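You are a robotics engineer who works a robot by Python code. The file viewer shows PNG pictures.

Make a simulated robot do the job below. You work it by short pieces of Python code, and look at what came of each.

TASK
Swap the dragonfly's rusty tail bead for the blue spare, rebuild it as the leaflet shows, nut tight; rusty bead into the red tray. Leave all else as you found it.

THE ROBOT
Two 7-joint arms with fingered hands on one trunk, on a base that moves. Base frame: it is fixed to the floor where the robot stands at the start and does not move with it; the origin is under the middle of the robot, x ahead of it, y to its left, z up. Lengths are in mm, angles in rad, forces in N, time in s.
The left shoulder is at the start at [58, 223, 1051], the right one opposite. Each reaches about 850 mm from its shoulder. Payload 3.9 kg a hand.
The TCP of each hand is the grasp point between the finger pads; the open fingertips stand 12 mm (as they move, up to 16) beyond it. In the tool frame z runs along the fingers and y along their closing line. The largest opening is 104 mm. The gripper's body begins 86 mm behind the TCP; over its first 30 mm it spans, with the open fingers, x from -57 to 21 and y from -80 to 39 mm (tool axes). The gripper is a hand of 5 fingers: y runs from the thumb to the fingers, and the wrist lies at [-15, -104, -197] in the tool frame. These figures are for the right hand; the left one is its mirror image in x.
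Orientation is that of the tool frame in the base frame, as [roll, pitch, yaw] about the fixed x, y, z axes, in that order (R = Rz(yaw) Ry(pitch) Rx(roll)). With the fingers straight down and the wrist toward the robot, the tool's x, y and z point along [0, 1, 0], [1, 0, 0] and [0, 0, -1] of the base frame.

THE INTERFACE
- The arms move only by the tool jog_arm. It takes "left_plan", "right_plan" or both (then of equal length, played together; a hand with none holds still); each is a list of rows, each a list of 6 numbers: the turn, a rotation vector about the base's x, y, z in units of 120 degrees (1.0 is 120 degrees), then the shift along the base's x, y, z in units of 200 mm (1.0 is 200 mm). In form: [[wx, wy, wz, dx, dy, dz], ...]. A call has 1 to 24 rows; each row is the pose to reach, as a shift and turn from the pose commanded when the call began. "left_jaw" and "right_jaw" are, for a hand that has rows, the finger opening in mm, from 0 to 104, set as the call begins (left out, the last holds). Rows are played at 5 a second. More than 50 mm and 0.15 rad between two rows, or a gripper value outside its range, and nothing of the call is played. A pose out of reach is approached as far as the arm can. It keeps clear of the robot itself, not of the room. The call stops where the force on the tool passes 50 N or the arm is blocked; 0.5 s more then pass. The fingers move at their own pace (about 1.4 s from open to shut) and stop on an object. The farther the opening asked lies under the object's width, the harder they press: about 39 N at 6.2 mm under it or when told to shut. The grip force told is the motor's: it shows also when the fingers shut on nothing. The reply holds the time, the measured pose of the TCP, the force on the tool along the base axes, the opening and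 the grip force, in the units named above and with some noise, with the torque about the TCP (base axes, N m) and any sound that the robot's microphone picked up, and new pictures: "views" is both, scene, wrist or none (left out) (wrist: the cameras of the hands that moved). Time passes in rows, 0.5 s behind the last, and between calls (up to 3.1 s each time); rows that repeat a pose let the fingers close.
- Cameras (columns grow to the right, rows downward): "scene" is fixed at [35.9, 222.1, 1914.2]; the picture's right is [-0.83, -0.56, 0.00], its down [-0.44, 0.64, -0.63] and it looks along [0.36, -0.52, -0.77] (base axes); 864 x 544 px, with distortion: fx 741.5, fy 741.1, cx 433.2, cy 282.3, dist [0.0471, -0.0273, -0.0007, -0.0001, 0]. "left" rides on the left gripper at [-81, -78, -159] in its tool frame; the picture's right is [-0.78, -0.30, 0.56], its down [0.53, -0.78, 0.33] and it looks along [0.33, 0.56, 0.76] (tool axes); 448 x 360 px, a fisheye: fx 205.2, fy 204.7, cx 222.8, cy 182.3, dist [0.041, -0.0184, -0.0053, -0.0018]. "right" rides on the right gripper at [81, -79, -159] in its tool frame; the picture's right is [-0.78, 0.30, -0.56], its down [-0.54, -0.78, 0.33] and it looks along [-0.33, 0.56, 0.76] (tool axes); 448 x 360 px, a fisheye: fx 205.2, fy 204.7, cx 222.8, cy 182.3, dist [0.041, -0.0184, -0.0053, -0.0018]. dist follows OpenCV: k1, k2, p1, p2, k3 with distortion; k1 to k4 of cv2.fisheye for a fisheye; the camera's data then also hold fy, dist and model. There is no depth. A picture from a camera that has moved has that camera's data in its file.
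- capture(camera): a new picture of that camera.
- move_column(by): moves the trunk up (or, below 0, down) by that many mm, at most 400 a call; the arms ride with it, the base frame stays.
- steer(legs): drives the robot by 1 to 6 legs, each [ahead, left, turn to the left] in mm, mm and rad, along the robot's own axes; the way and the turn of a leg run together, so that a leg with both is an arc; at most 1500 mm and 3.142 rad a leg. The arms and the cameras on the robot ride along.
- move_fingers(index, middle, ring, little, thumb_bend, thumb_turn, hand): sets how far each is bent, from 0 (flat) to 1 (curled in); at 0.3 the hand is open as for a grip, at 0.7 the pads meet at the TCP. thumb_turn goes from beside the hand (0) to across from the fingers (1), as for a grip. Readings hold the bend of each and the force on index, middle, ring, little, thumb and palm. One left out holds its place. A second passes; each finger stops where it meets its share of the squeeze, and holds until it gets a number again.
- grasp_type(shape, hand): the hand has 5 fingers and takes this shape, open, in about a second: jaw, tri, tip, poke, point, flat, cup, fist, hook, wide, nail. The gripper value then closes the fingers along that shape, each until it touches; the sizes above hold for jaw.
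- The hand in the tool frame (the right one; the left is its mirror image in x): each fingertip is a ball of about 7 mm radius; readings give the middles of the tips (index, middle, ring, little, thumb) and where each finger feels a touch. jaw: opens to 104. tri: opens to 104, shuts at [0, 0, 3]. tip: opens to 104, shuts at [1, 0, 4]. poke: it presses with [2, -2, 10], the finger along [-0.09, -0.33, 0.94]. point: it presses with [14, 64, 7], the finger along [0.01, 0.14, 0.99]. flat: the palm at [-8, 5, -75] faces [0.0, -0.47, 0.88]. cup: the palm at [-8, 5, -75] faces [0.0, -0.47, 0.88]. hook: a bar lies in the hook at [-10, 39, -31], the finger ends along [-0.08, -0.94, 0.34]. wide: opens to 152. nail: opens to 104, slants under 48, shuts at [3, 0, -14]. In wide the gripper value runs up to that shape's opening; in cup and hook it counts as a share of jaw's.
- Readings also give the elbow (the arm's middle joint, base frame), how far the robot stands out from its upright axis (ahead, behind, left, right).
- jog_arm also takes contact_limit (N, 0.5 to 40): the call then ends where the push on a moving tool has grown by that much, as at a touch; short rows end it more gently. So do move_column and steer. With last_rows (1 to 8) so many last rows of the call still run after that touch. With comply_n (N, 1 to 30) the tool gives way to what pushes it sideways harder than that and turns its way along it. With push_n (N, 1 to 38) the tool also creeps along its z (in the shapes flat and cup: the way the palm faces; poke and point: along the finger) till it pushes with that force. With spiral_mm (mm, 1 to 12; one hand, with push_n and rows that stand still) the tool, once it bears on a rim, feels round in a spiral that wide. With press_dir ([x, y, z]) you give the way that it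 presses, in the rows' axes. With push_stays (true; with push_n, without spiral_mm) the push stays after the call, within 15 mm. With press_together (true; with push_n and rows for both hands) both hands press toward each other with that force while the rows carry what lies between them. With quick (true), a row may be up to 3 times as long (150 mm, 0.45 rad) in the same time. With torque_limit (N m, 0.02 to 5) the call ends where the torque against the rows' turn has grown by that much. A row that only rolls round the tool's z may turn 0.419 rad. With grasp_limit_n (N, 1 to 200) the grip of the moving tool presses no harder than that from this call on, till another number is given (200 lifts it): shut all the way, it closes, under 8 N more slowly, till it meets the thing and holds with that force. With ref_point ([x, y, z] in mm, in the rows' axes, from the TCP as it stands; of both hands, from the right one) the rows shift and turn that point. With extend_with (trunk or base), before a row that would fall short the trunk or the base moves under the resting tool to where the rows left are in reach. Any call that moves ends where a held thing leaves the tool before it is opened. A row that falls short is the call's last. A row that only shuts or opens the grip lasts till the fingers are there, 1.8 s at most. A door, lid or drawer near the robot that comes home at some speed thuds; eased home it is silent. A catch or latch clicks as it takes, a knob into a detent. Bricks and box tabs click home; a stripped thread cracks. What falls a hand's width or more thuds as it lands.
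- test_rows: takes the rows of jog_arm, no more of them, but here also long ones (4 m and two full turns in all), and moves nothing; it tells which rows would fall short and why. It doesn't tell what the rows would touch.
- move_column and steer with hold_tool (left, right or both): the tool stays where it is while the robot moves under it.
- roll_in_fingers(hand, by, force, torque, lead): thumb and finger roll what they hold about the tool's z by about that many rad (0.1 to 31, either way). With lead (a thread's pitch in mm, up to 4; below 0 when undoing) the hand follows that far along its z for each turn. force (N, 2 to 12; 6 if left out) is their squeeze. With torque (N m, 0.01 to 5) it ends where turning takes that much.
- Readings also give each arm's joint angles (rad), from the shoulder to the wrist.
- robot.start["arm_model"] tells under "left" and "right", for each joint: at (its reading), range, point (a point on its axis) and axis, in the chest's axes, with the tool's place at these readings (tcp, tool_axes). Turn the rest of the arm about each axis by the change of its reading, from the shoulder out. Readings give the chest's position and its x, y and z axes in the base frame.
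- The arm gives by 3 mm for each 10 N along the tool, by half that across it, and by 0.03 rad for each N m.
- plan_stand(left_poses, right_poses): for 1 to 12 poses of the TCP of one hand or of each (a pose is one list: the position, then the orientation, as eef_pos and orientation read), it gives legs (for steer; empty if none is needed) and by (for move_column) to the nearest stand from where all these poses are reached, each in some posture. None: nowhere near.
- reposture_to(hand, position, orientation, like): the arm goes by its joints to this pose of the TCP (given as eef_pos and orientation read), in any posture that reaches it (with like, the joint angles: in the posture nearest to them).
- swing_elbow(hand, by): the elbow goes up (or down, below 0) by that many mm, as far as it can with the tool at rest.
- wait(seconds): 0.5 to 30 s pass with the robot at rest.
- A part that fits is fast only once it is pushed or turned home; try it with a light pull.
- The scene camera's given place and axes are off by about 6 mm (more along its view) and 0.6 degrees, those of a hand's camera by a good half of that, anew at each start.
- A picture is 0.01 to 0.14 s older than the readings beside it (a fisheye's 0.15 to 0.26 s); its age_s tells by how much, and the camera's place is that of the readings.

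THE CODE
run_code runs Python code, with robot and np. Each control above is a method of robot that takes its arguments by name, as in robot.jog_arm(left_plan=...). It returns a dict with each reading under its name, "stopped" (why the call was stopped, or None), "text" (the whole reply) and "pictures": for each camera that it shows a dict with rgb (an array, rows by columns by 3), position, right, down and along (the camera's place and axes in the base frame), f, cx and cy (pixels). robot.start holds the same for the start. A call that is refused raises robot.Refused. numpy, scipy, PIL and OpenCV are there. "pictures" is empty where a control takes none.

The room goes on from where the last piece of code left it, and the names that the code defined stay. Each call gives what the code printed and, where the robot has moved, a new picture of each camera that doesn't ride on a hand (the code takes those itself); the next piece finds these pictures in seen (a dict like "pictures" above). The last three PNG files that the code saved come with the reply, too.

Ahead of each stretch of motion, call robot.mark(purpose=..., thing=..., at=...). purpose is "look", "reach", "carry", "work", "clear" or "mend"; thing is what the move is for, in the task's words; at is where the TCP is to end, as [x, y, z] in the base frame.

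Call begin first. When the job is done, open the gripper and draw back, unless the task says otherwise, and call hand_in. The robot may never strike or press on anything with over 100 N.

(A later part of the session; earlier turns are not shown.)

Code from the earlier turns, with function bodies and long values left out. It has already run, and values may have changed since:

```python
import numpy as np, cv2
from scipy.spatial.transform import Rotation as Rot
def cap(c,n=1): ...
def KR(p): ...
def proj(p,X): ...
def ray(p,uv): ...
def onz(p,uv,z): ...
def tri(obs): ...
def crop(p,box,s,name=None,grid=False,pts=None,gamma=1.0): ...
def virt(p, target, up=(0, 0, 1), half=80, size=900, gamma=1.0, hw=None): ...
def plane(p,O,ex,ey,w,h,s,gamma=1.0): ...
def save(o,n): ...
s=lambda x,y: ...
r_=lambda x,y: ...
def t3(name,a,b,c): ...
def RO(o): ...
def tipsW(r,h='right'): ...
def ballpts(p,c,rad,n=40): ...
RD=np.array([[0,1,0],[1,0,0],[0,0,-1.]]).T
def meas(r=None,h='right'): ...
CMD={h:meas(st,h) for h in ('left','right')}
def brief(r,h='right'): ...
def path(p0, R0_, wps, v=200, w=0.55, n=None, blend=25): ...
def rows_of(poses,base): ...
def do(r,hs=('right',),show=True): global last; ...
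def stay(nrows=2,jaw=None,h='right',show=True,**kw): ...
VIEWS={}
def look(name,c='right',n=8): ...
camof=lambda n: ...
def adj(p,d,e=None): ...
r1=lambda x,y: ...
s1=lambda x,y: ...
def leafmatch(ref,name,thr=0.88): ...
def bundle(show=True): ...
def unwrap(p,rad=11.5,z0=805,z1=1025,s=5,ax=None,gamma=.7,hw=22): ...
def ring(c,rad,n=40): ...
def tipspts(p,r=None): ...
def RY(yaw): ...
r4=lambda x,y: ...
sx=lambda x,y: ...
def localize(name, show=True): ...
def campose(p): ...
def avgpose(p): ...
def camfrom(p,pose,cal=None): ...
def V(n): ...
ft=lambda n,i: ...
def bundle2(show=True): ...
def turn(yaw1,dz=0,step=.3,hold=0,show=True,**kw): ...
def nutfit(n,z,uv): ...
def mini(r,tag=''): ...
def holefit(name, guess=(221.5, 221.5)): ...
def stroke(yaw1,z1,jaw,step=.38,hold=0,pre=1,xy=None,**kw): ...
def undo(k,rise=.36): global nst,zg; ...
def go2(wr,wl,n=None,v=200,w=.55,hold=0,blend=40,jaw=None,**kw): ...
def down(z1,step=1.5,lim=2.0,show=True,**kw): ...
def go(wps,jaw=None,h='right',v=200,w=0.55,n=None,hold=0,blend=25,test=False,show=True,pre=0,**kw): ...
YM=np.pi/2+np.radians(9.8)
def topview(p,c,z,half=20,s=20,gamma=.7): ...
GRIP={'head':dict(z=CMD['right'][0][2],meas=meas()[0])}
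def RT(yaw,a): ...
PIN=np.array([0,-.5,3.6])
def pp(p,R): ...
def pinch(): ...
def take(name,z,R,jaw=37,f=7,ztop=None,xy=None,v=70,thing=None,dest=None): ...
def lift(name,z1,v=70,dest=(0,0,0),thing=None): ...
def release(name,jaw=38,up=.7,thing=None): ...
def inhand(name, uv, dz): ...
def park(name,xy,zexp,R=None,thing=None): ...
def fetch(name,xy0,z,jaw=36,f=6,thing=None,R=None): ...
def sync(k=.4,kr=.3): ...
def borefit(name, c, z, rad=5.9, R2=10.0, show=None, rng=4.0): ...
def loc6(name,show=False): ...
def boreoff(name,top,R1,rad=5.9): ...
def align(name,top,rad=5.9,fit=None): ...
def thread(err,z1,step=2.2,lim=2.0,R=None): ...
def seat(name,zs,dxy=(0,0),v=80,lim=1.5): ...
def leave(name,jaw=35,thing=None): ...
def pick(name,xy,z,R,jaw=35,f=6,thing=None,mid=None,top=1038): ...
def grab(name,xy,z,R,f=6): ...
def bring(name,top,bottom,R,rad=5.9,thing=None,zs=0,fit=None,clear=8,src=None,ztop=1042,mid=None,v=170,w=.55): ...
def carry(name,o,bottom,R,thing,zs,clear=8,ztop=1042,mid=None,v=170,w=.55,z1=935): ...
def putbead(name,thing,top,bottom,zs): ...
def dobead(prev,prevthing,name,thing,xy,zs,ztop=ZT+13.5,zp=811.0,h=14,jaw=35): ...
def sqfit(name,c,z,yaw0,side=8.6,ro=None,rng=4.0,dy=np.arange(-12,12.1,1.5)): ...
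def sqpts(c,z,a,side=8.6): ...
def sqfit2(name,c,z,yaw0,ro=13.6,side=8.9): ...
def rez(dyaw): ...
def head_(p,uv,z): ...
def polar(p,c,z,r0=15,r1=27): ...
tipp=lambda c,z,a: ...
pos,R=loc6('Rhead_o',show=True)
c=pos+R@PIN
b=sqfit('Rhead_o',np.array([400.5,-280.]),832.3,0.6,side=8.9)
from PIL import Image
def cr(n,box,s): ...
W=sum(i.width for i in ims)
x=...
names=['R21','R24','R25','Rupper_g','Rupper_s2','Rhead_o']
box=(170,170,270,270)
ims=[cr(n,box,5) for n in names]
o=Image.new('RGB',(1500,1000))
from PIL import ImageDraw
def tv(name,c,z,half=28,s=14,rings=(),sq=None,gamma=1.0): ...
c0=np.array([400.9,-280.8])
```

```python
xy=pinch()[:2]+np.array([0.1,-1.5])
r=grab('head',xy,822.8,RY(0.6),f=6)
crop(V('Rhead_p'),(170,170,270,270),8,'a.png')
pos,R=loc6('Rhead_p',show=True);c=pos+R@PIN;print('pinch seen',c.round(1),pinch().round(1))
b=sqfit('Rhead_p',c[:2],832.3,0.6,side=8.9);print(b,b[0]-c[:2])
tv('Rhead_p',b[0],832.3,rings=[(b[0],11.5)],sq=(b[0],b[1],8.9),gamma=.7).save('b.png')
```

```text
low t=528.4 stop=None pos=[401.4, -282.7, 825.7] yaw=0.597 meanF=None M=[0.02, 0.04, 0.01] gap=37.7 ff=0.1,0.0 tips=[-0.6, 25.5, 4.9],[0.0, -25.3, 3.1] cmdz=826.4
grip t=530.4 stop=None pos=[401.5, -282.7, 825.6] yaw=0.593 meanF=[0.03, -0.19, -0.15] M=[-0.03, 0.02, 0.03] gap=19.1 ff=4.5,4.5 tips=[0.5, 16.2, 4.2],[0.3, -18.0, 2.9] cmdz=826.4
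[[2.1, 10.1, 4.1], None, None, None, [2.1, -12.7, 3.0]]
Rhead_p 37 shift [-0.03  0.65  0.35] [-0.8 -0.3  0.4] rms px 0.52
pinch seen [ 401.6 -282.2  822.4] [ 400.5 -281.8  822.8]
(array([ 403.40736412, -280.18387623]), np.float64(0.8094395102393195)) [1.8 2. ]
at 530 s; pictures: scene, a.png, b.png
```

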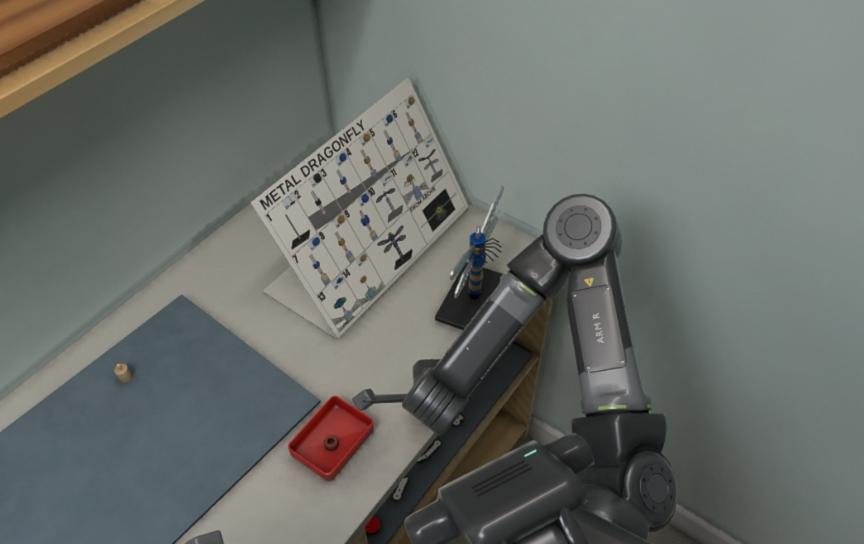

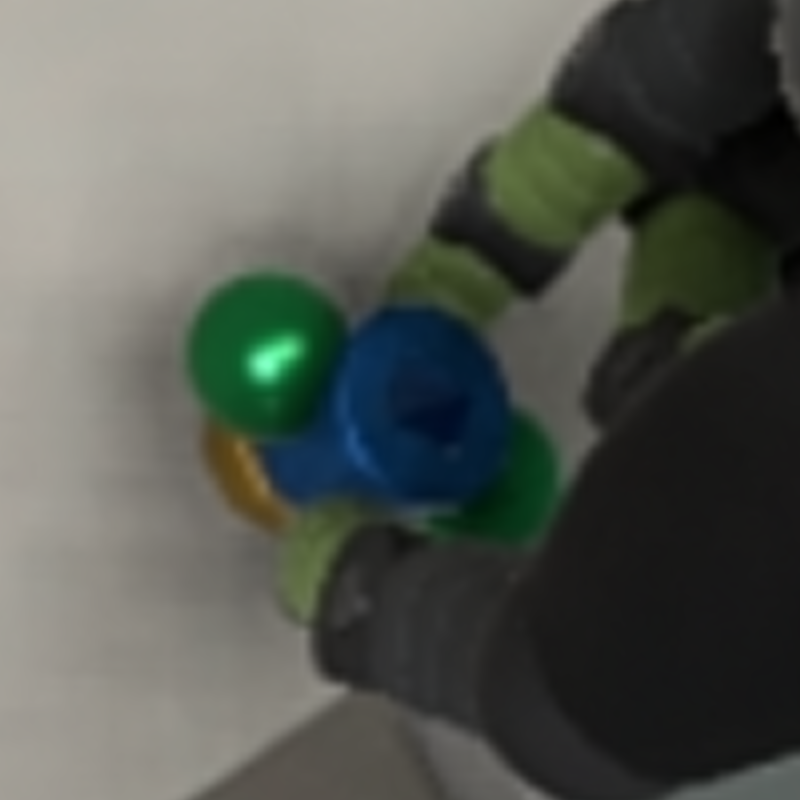

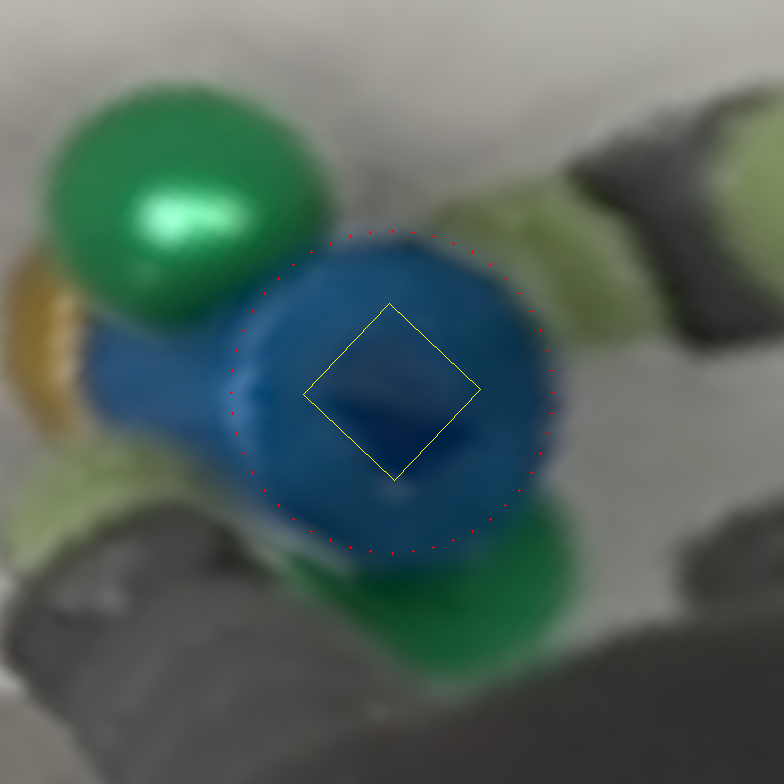

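```python
Rh=RY(YM)
o=(Rh@np.array([1.8,-0.9,0]))[:2];print(o)
r=carry('head',o,11.0,Rh,'head',987.4,clear=8,ztop=1042,mid=[pp((440,-385,1042),RY(1.25))])
err,bb,cc=align('Rhead_h',9.7,fit=lambda n,c,z,rad:sqfit2(n,c+o,z,YM))
b=sqfit('Rhead_h',bb,cc[2]+9.7,YM,side=8.9);print(b,np.degrees(b[1]-YM))
tv('Rhead_h',bb,cc[2]+9.7,rings=[(bb,11.5)],sq=(bb,YM,8.9),gamma=.8,half=32,s=12).save('a.png')
look('Shead_h','scene')
ims=[cr(n,(170,170,270,270),7) for n in ['R21','Rhead_h']]
o_=Image.new('RGB',(1400,700));o_.paste(ims[0],(0,0));o_.paste(ims[1],(700,0));o_.save('b.png')
ims=[cr(n,(445,195,515,265),10) for n in ['S21','Shead_h']]
o_=Image.new('RGB',(1400,700));o_.paste(ims[0],(0,0));o_.paste(ims[1],(700,0));o_.save('c.png')
```

```text
[-1.19324421  1.62054567]
hover t=535.0 stop=None pos=[464.7, -535.1, 1025.3] yaw=1.739 meanF=[0.18, 0.06, -0.41] M=[-0.01, 0.0, -0.01] gap=19.5 ff=4.8,4.8 tips=[0.5, 16.2, 4.2],[0.3, -18.0, 2.9] cmdz=1026.5
pinch seen [ 465.1 -535.2 1021.5] cmd [ 464.8 -535.6 1022.9] bore [ 464.5 -533.4] correction [-0.88 -1.33]
(array([ 464.48792526, -533.37169063]), np.float64(1.8203784098300857)) 4.5
at 535 s; pictures: scene, a.png, b.png, c.png
```

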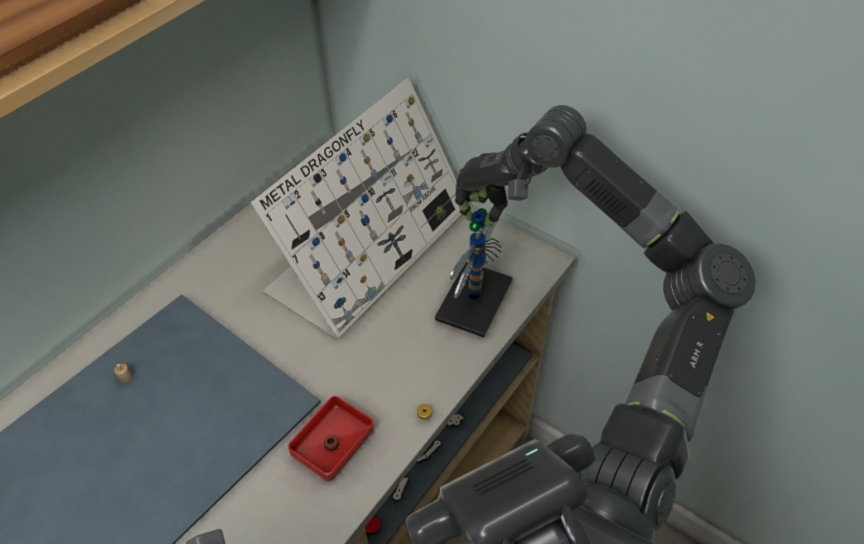

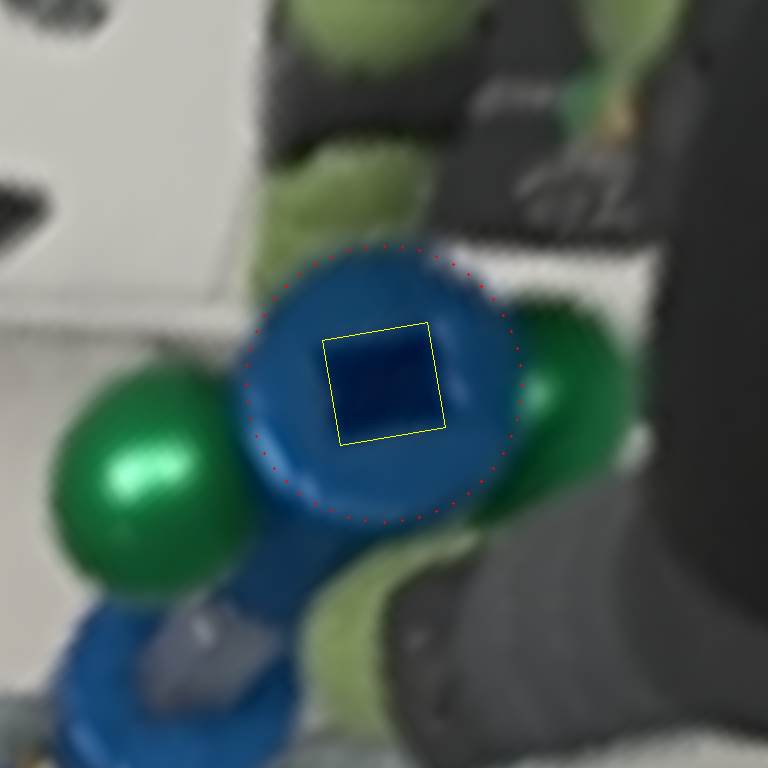

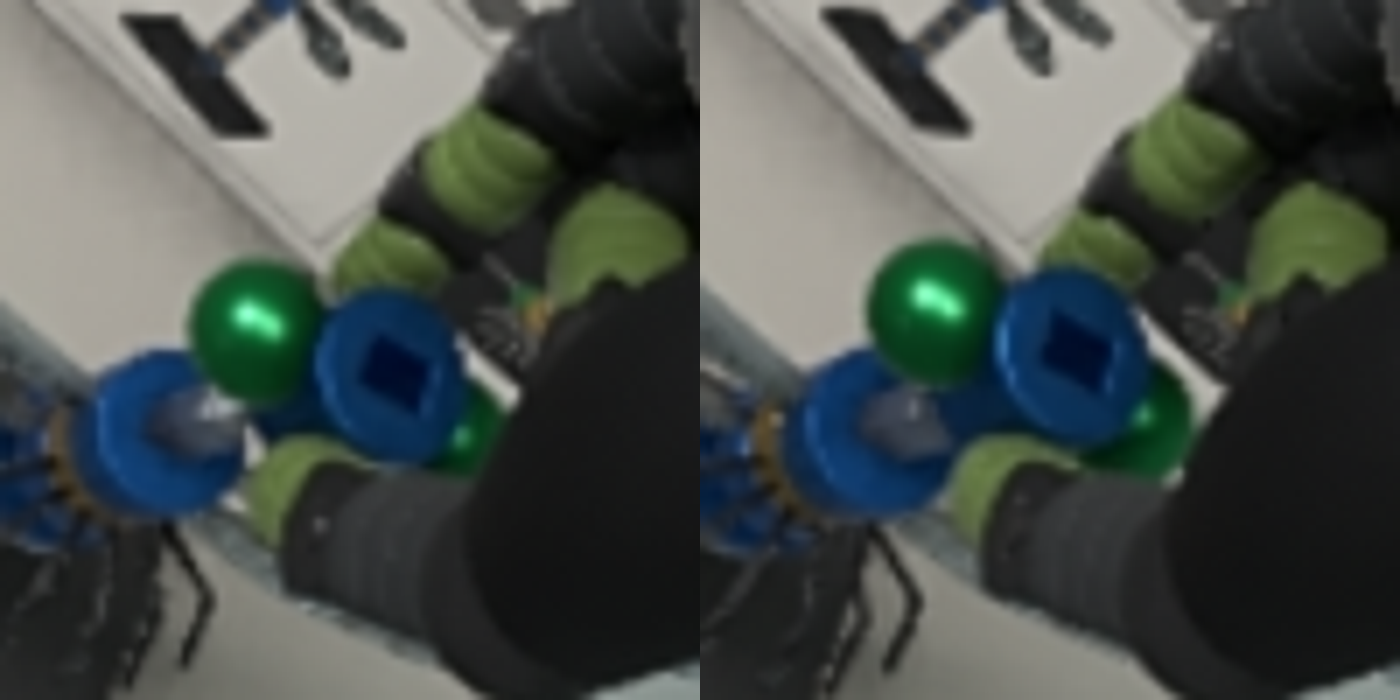

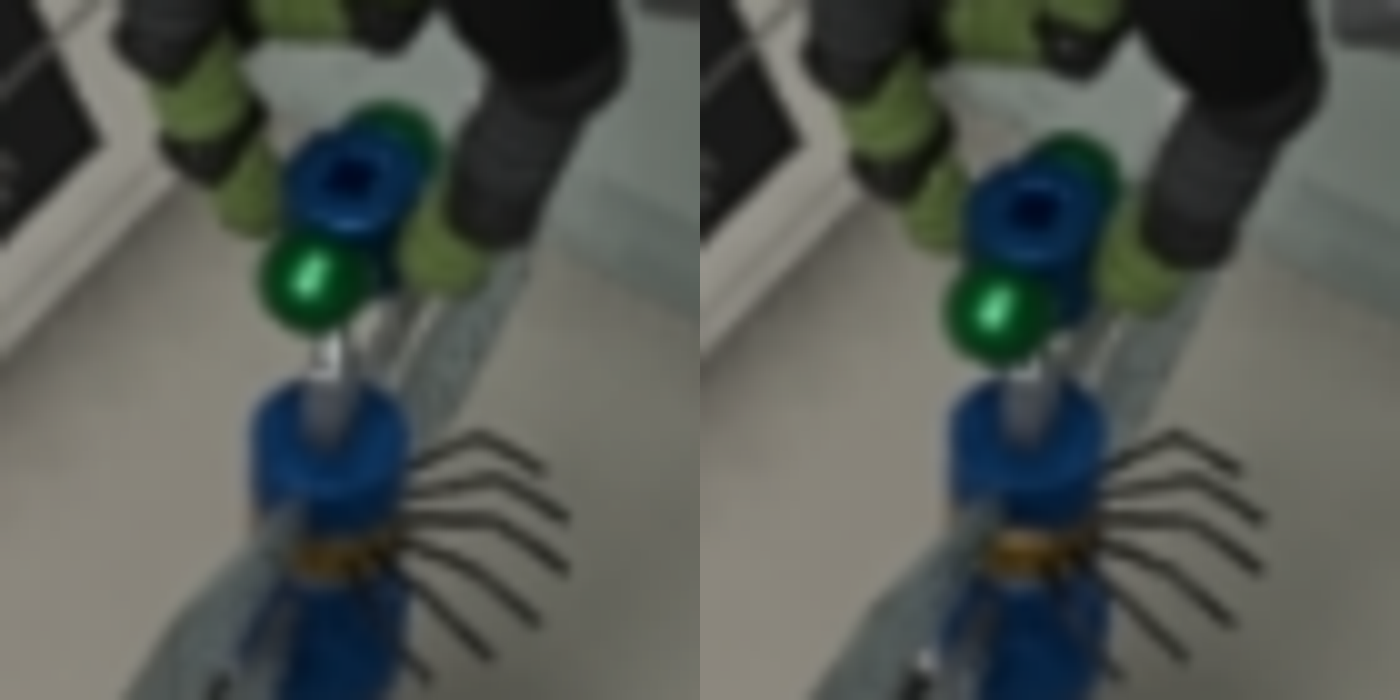

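```python
res={}
for n,top in [('R20',9.6),('R21',9.6),('Rhead_h',9.7)]:
    pos,R=loc6(n);c=pos+R@PIN
    b=sqfit(n,c[:2],c[2]+top,YM,side=8.6,dy=np.arange(-10,10.1,.75))
    ringc=borefit(n,b[0],c[2]+top,rad=11.6,rng=2)
    res[n]=(c,b)
    print(n,'pinch',c.round(1),'hole',b[0].round(1),'dyaw',np.degrees(b[1]-YM).round(1),'ring',ringc.round(1),'hand yaw',np.degrees(Rot.from_matrix(R).as_euler('xyz')[2]-YM).round(2))
ims=[tv(n,res[n][1][0],res[n][0][2]+9.6,rings=[(res[n][1][0],11.6)],sq=(res[n][1][0],YM,8.9),gamma=.8,half=30,s=10) for n in res]
o_=Image.new('RGB',(1800,600))
for k,i in enumerate(ims):o_.paste(i,(k*600,0))
o_.save('a.png')
# eye centres in scene
def eyes(n,box):
    im=V(n)['rgb'].astype(float)[box[1]:box[3],box[0]:box[2]]
    m=(im[...,1]>im[...,0]*1.5+8)&(im[...,1]>im[...,2]*1.15)
    from scipy import ndimage as ni
    l,k=ni.label(m);return [(np.array(ni.center_of_mass(l==i+1))[::-1]+box[:2],(l==i+1).sum()) for i in range(k) if (l==i+1).sum()>8]
for n in ['S21','Shead_h']:print(n,eyes(n,(460,195,500,240)))
for n in ['R20','R21','Rhead_h']:print(n,eyes(n,(180,190,260,250)))
```

```text
R20 pinch [ 463.6 -533.4  987.3] hole [ 463.2 -534. ] dyaw 0.5 ring [ 462.4 -534.8] hand yaw -0.03
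R21 pinch [ 463.3 -534.5 1028.2] hole [ 462.1 -536.5] dyaw -1.0 ring [ 461.7 -536.3] hand yaw -0.07
Rhead_h pinch [ 465.1 -535.2 1021.5] hole [ 464.5 -533.4] dyaw 3.5 ring [ 464.3 -533. ] hand yaw -0.2
S21 [(array([485.36842105, 207.73684211]), np.int64(19)), (array([476.21518987, 222.49367089]), np.int64(79))]
Shead_h [(array([483.33333333, 210.73333333]), np.int64(15)), (array([474.675 , 225.8125]), np.int64(80))]
R20 [(array([205.78472222, 216.54861111]), np.int64(288)), (array([236.83783784, 231.89189189]), np.int64(74))]
R21 [(array([206.11827957, 216.85663082]), np.int64(279)), (array([237.07936508, 232.22222222]), np.int64(63))]
Rhead_h [(array([202.94097222, 214.12847222]), np.int64(288)), (array([233.8  , 231.608]), np.int64(125))]
at 535 s; pictures: a.png
```

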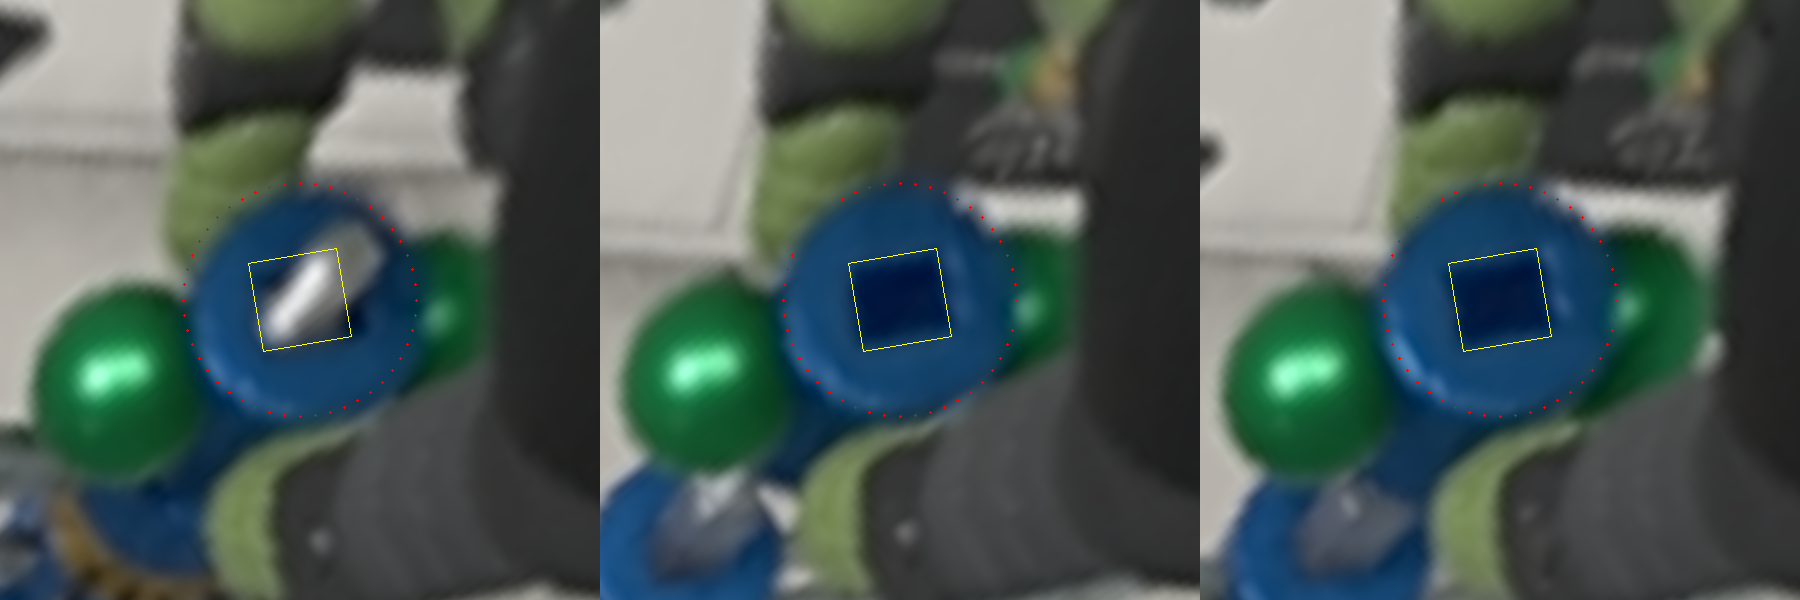

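```python
Rn,dxy=rez(np.radians(-1.0))
r=thread(np.array([-1.15,-1.2])+dxy,997,step=1.6,lim=2.2,R=Rn)
look('Rhead_t')
crop(V('Rhead_t'),(170,170,270,270),8,'a.png')
```

```text
thread t=539.1 stop=None pos=[465.5, -535.7, 1000.7] yaw=1.724 meanF=None M=[-0.02, 0.0, -0.02] gap=19.5 ff=4.8,4.7 tips=[0.5, 16.2, 4.2],[0.3, -18.0, 2.9] cmdz=1000.6
   F [0.3, -0.1, -0.5] pinch [ 463.6 -536.8  997. ]
at 539 s; pictures: scene, a.png
```

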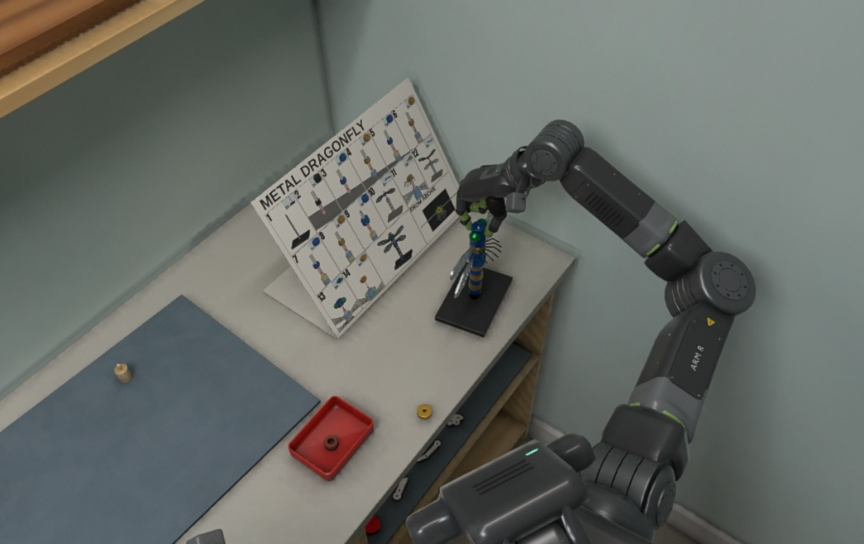

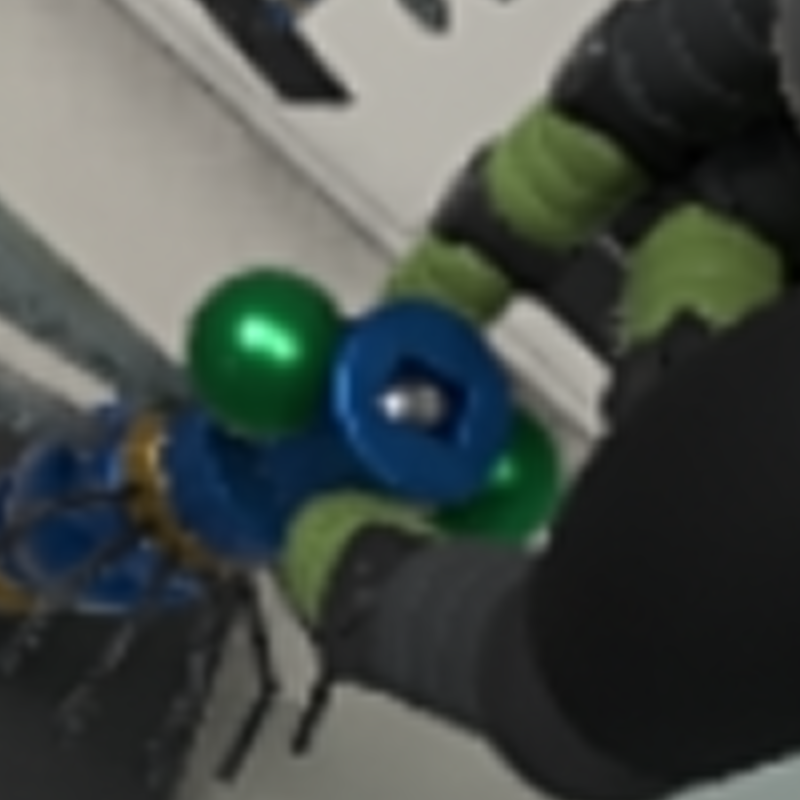

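```python
r=down(CMD['right'][0][2]-14,step=1.5,lim=2.4,show=False);mini(r,'seat');print(r['right_ft_force'],pinch().round(1))
look('Rhead_s');look('Shead_s','scene')
pos,R=loc6('Rhead_s');print((pos+R@PIN).round(1))
ims=[cr(n,(170,170,270,270),7) for n in ['R20','Rhead_s']]
o_=Image.new('RGB',(1400,700));o_.paste(ims[0],(0,0));o_.paste(ims[1],(700,0));o_.save('a.png')
p=V('Shead_s')
crop(p,(410,398,440,425),24,'b.png')
```

```text
seat t=541.7 stop=stopped in row 10 (right hand): the force on the tool changed by as much as was asked; the commanded pose now lies on the row's line, as far along as the tool got pos=[464.9, -536.2, 990.7] yaw=1.724 meanF=None M=[0.01, -0.04, 0.01] gap=19.5 ff=4.9,4.9 tips=[0.5, 16.2, 4.2],[0.3, -18.0, 2.9] cmdz=990.7
   >> stopped in row 10 (right hand): the force on the tool changed by as much as was asked; the commanded pose now lies on the row's line, as far along as the tool got
[-0.4, 1.1, 0.6] [ 463.6 -536.8  987.1]
[ 464.2 -536.5  985.9]
at 542 s; pictures: scene, a.png, b.png
```

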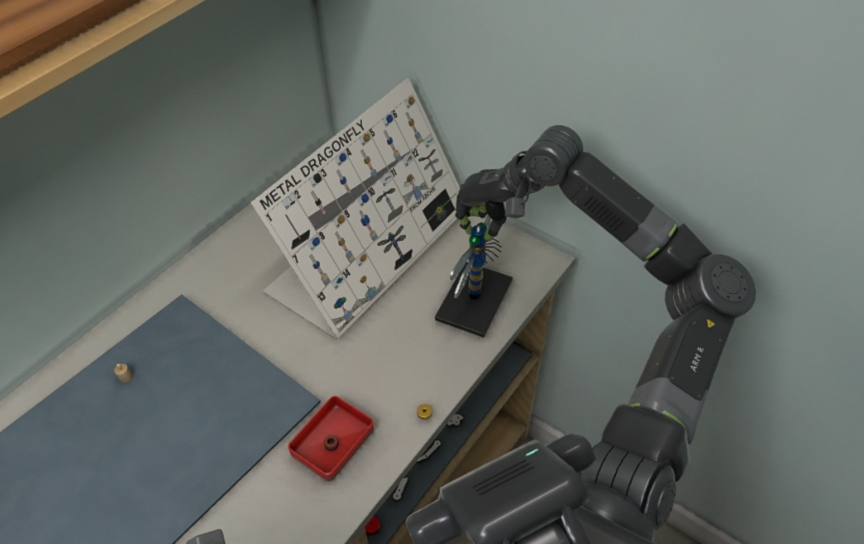

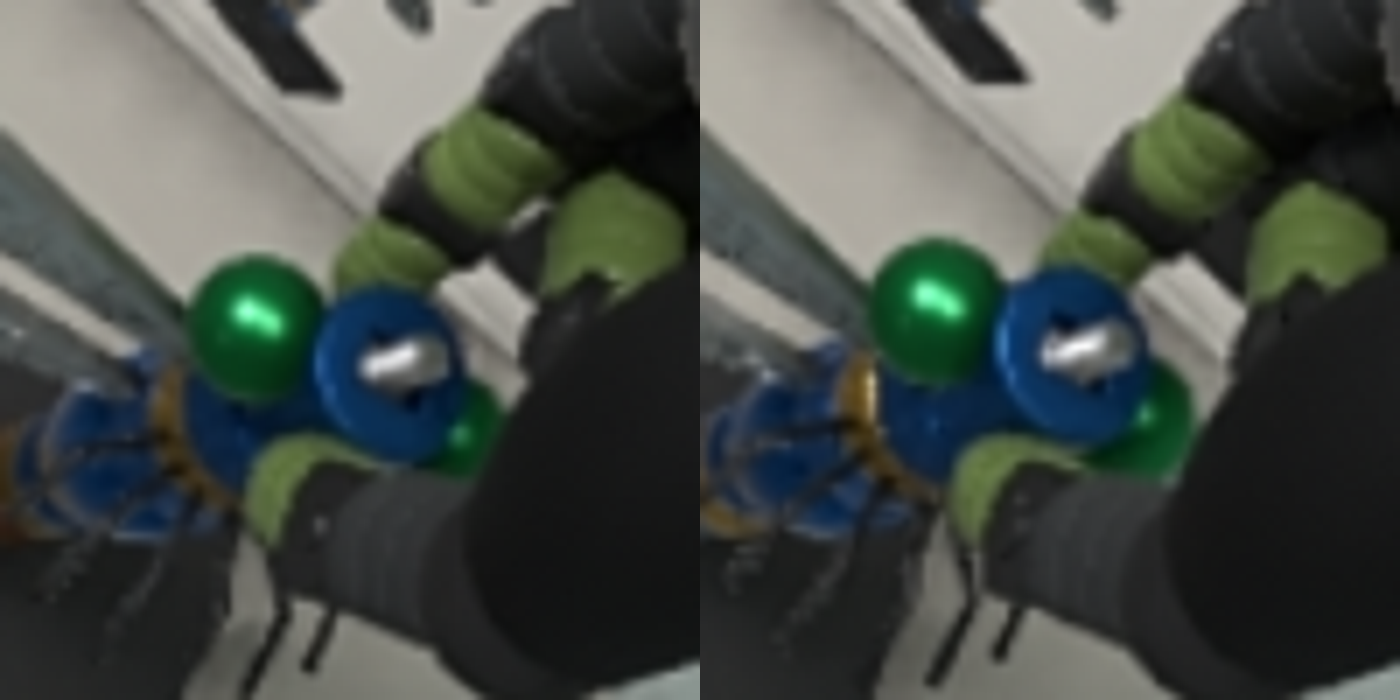

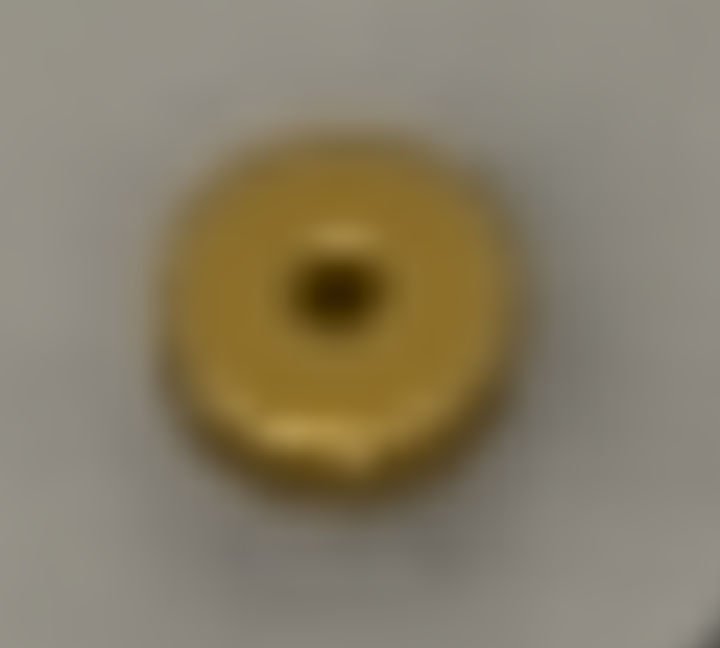

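```python
p=V('Shead_s')
NP=onz(p,np.array([423.54,409.67]),811.8);print(NP)
c=pinch()
for yw in [0.6,1.0,1.3,1.6]:
    R=RY(yw)
    wr=[pp(np.r_[c[:2],1038],CMD['right'][1]),pp((440,-385,1040),RY(max(1.25,yw))),pp(np.r_[NP[:2],940],R),pp(np.r_[NP[:2],809.3],R)]
    print(yw,go(wr,test=True)[:300])
print(PIN)
for n in ['R14','R15','Ra','Rb2','Rb5','Rb11','R16','R17','R18','R19']:
    a=avgpose(VIEWS[n]);print(n,a[0].round(1),round(Rot.from_matrix(a[1]).as_euler('xyz')[2],2))
names=['R15','Rb2','Rb11','R16','R17','R18']
ims=[cr(n,(180,180,260,260),6) for n in names]
o_=Image.new('RGB',(1440,960))
for k,i in enumerate(ims):o_.paste(i,((k%3)*480,(k//3)*480))
o_.save('a.png')
```

```text
[ 405.38858852 -280.71085742  811.8       ]
0.6 every row is in reach
right fingertips at the last pose, as now bent (base frame): [[415.0, -294.0, 807.0], [397.0, -283.0, 869.0], [383.0, -292.0, 876.0], [372.0, -297.0, 881.0], [396.0, -266.0, 808.0]]
1.0 every row is in reach
right fingertips at the last pose, as now bent (base frame): [[419.0, -289.0, 807.0], [399.0, -286.0, 869.0], [389.0, -300.0, 876.0], [381.0, -309.0, 881.0], [391.0, -271.0, 808.0]]
1.3 every row is in reach
right fingertips at the last pose, as now bent (base frame): [[421.0, -285.0, 807.0], [401.0, -287.0, 869.0], [395.0, -304.0, 876.0], [390.0, -315.0, 881.0], [389.0, -276.0, 808.0]]
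1.6 every row is in reach
right fingertips at the last pose, as now bent (base frame): [[422.0, -280.0, 807.0], [403.0, -288.0, 869.0], [403.0, -306.0, 876.0], [401.0, -318.0, 881.0], [388.0, -281.0, 808.0]]
[ 0.  -0.5  3.6]
R14 [ 463.4 -534.3 1008.2] -0.31
R15 [ 462.6 -534.1 1009.5] 2.3
Ra [ 463.9 -533.8 1012.6] -0.3
Rb2 [ 464.3 -533.3 1010.9] 2.29
Rb5 [ 464.5 -534.3 1011.3] 2.29
Rb11 [ 463.1 -533.4 1013.7] 2.3
R16 [ 462.8 -534.  1030.8] 2.3
R17 [ 405.1 -279.9  812. ] 1.57
R18 [ 405.7 -280.3  812.6] 1.57
R19 [ 463.1 -535.2 1029.3] 1.73
at 542 s; pictures: scene, a.png
```

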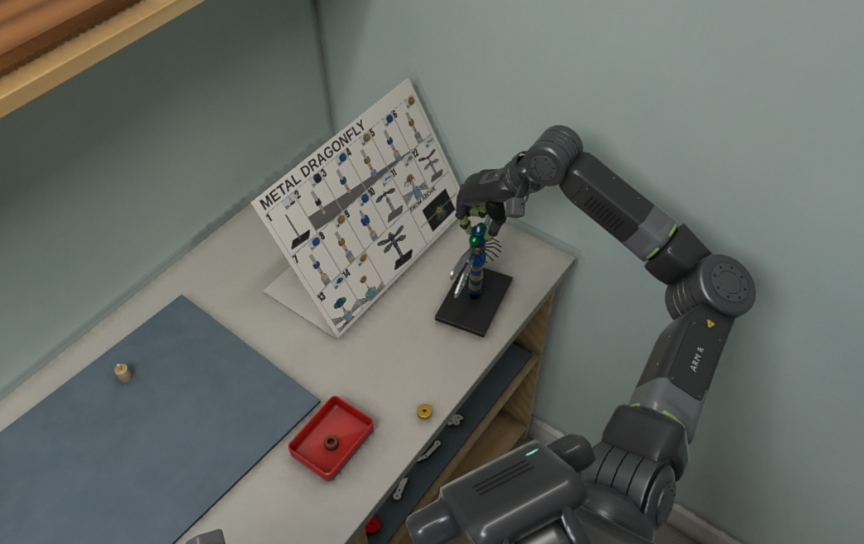

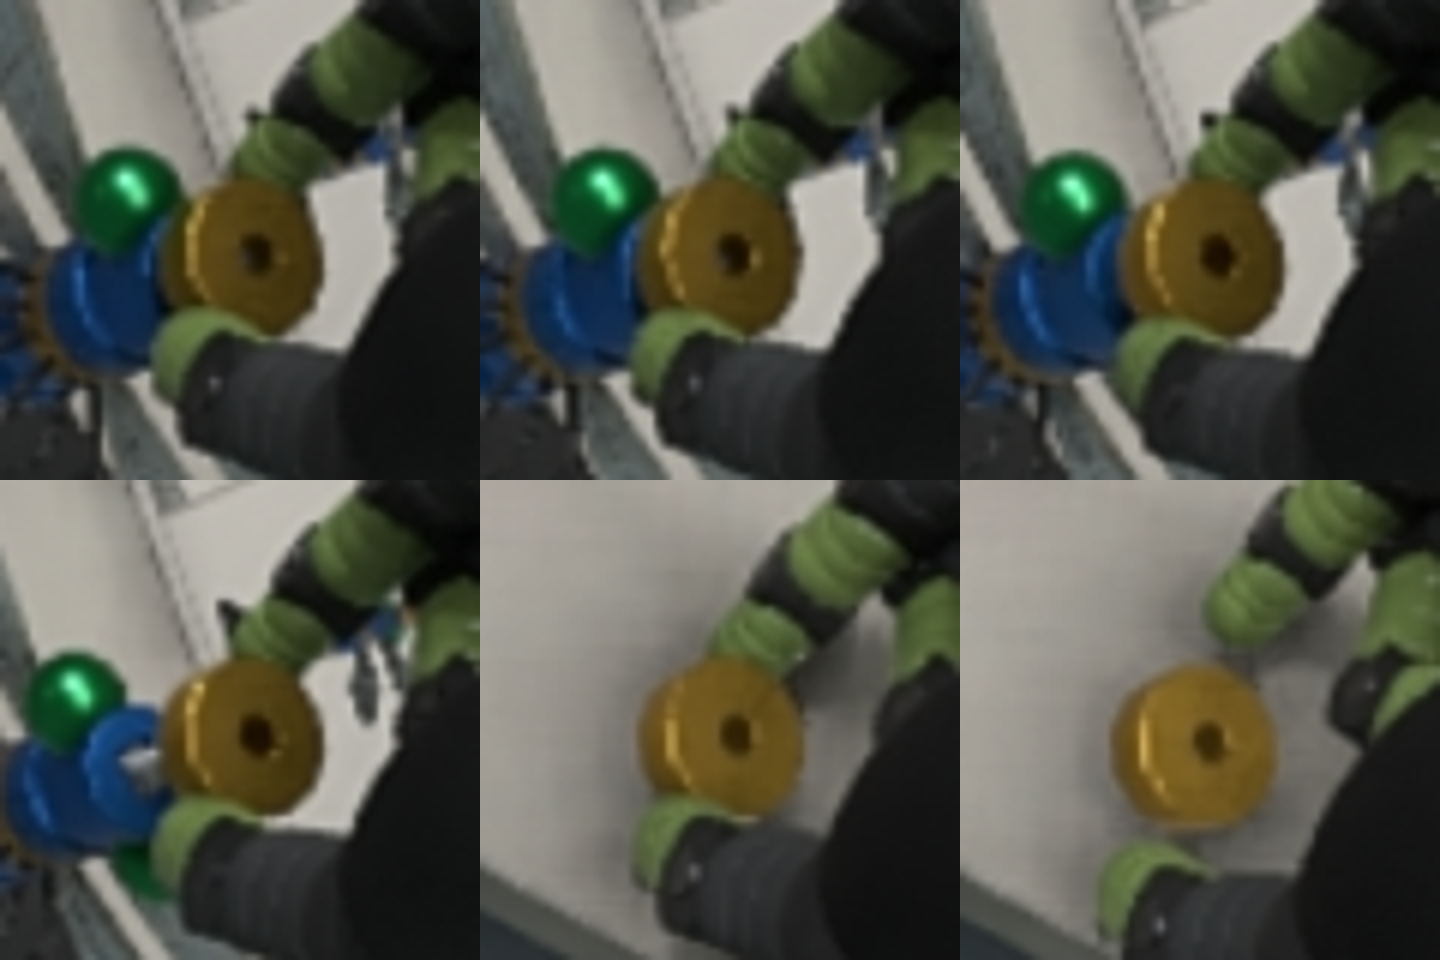

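```python
leave('head',jaw=38,thing='head')
GRIP['nut']={}
r=pick('nut',np.array([405.0,-280.4]),809.3,RD,jaw=38,thing='nut',mid=[pp((440,-385,1040),RD)])
pos,R=loc6('Rnut_o',show=True);c=pos+R@PIN;print('pinch seen',c.round(1),pinch().round(1))
crop(V('Rnut_o'),(170,170,270,270),8,'a.png')
look('Snut_o','scene')
crop(V('Snut_o'),(430,180,530,340),6,'b.png')
```

```text
over t=547.6 stop=None pos=[405.1, -281.1, 825.4] yaw=1.573 meanF=[0.18, -0.16, 0.2] M=[0.0, 0.01, -0.02] gap=38.4 ff=0.1,0.0 tips=[-0.7, 27.0, 3.9],[0.7, -26.9, 2.4] cmdz=826.9
Rnut_o 78 shift [ 0.89 -0.53 -0.54] [ 0.8  0.7 -0.2] rms px 0.09
pinch seen [ 405.7 -281.3  821.7] [ 404.8 -280.8  822.6]
at 548 s; pictures: scene, a.png, b.png
```

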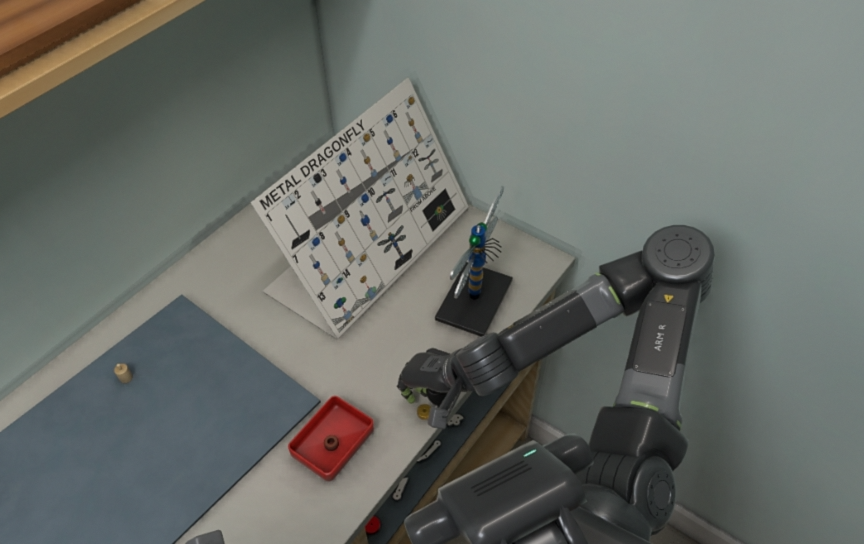

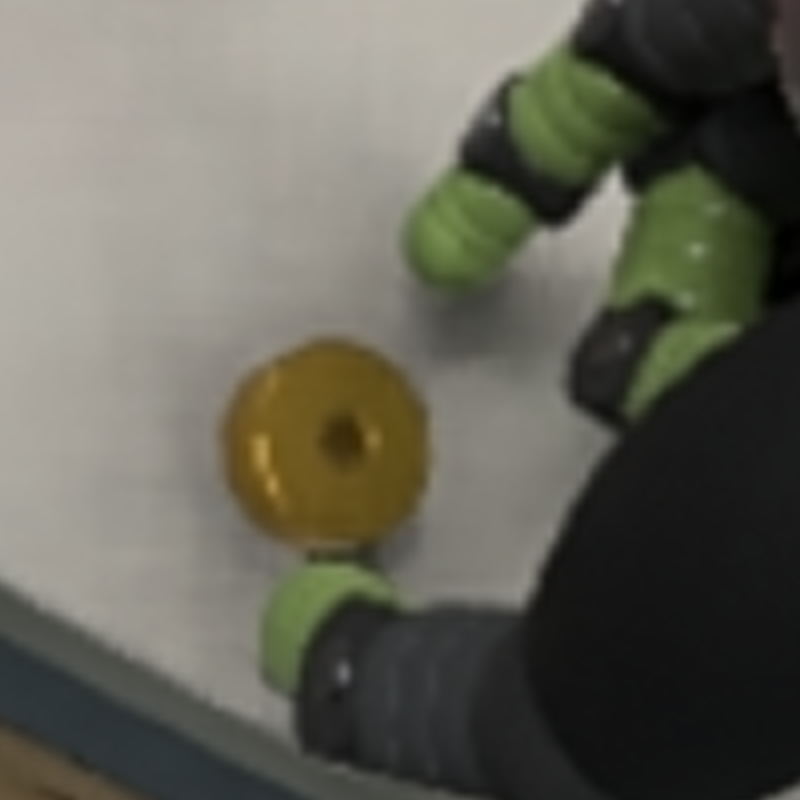

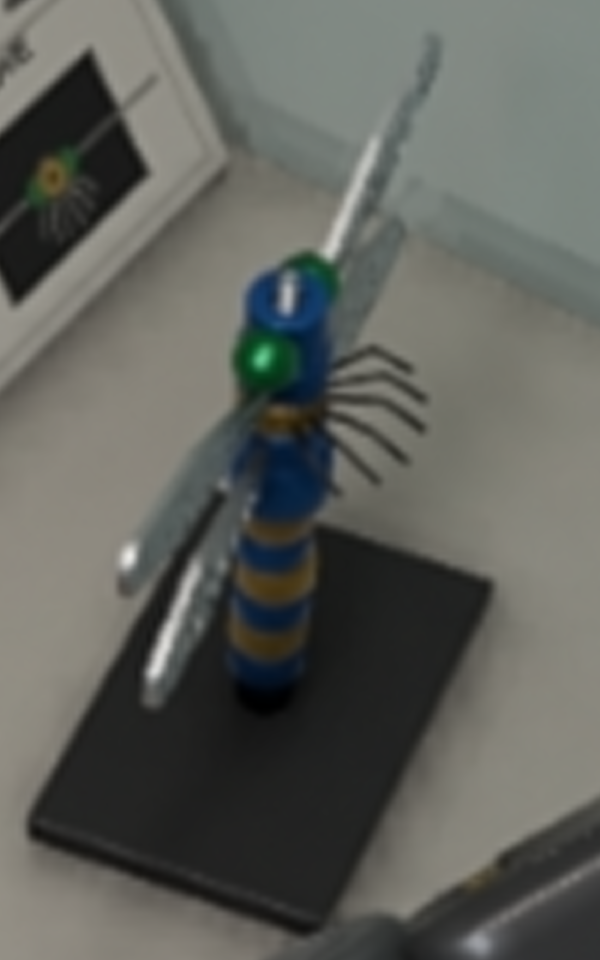

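```python
h1=holefit('Rnut_o',(212.3,224.5));print(h1)
h18=holefit('R18',(221.3,223.3));loc6('R18',show=True);print(h18)
for z in [810.5,811.5,812.5,813.5]:
    print(z,onz(V('Rnut_o'),h1,z).round(1),onz(V('R18'),h18,z).round(1),onz(V('Shead_s'),np.array([423.54,409.67]),z).round(1))
# in-hand position of the hole in the strokes while unscrewing
for n in ['R14','R15','Ra','Rb2','Rb5','Rb8','Rb11','R16','R17']:
    h=holefit(n,(222,222));a=avgpose(VIEWS[n]);pc=camfrom(VIEWS[n],(np.zeros(3),RD))
    q=onz(pc,h,1.0);print(n,h.round(2),'tool xy if top 1 above TCP',(RD.T@q).round(2))
```

```text
[212.69575295 225.00729908]
R18 82 shift [ 0.91 -0.04 -0.71] [ 0.9  0.1 -0. ] rms px 0.15
[221.0502061  223.52922447]
810.5 [ 405.1 -281.2  810.5] [ 405.1 -281.3  810.5] [ 405.8 -281.3  810.5]
811.5 [ 404.7 -280.7  811.5] [ 404.6 -280.8  811.5] [ 405.5 -280.8  811.5]
812.5 [ 404.3 -280.2  812.5] [ 404.2 -280.2  812.5] [ 405.2 -280.4  812.5]
813.5 [ 403.8 -279.8  813.5] [ 403.7 -279.7  813.5] [ 404.8 -279.9  813.5]
R14 [221.53 221.87] tool xy if top 1 above TCP [ 0.34 -0.89 -1.  ]
R15 [222.19 222.13] tool xy if top 1 above TCP [-0.39 -0.77 -1.  ]
Ra [222.2  221.46] tool xy if top 1 above TCP [-0.17 -0.17 -1.  ]
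Rb2 [221.63 222.  ] tool xy if top 1 above TCP [ 0.2  -0.95 -1.  ]
Rb5 [221.02 222.23] tool xy if top 1 above TCP [ 0.73 -1.47 -1.  ]
Rb8 [221.03 222.29] tool xy if top 1 above TCP [ 0.7  -1.51 -1.  ]
Rb11 [222.77 222.38] tool xy if top 1 above TCP [-1.05 -0.69 -1.  ]
R16 [222.5  222.24] tool xy if top 1 above TCP [-0.74 -0.71 -1.  ]
R17 [222.18 222.02] tool xy if top 1 above TCP [-0.34 -0.68 -1.  ]
at 548 s; pictures: none, as the robot has not moved
```

```python
xy=pinch()[:2]+np.array([-0.8,0.4])
r=grab('nut',xy,809.6,RD,f=6)
print(r['right_ft_force'])
h=holefit('Rnut_p',(222,222));print(h)
pos,R=loc6('Rnut_p',show=True);print(pos.round(1))
ims=[cr(n,(180,180,260,260),8) for n in ['R17','Rnut_p']]
o_=Image.new('RGB',(1280,640))
for k,i in enumerate(ims):o_.paste(i,(k*640,0))
o_.save('a.png')
```

```text
low t=548.8 stop=None pos=[404.5, -281.0, 812.7] yaw=1.573 meanF=None M=[0.0, -0.01, 0.01] gap=38.4 ff=0.0,0.1 tips=[-0.7, 27.0, 3.9],[0.7, -26.9, 2.4] cmdz=813.2
grip t=550.8 stop=None pos=[404.5, -281.0, 812.6] yaw=1.573 meanF=[0.03, -0.04, 0.12] M=[-0.01, -0.01, -0.04] gap=18.5 ff=6.1,5.6 tips=[0.5, 15.8, 3.5],[-0.2, -19.2, 3.1] cmdz=813.2
[[0.1, 10.6, 5.1], None, None, None, [0.9, -13.0, 3.2]]
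[0.1, -0.9, -0.1]
[220.43244788 223.02789979]
Rnut_p 82 shift [ 1.3  -0.52 -0.94] [ 1.8  0.7 -0.1] rms px 0.14
[ 405.7 -281.1  812.1]
at 551 s; pictures: scene, a.png
```

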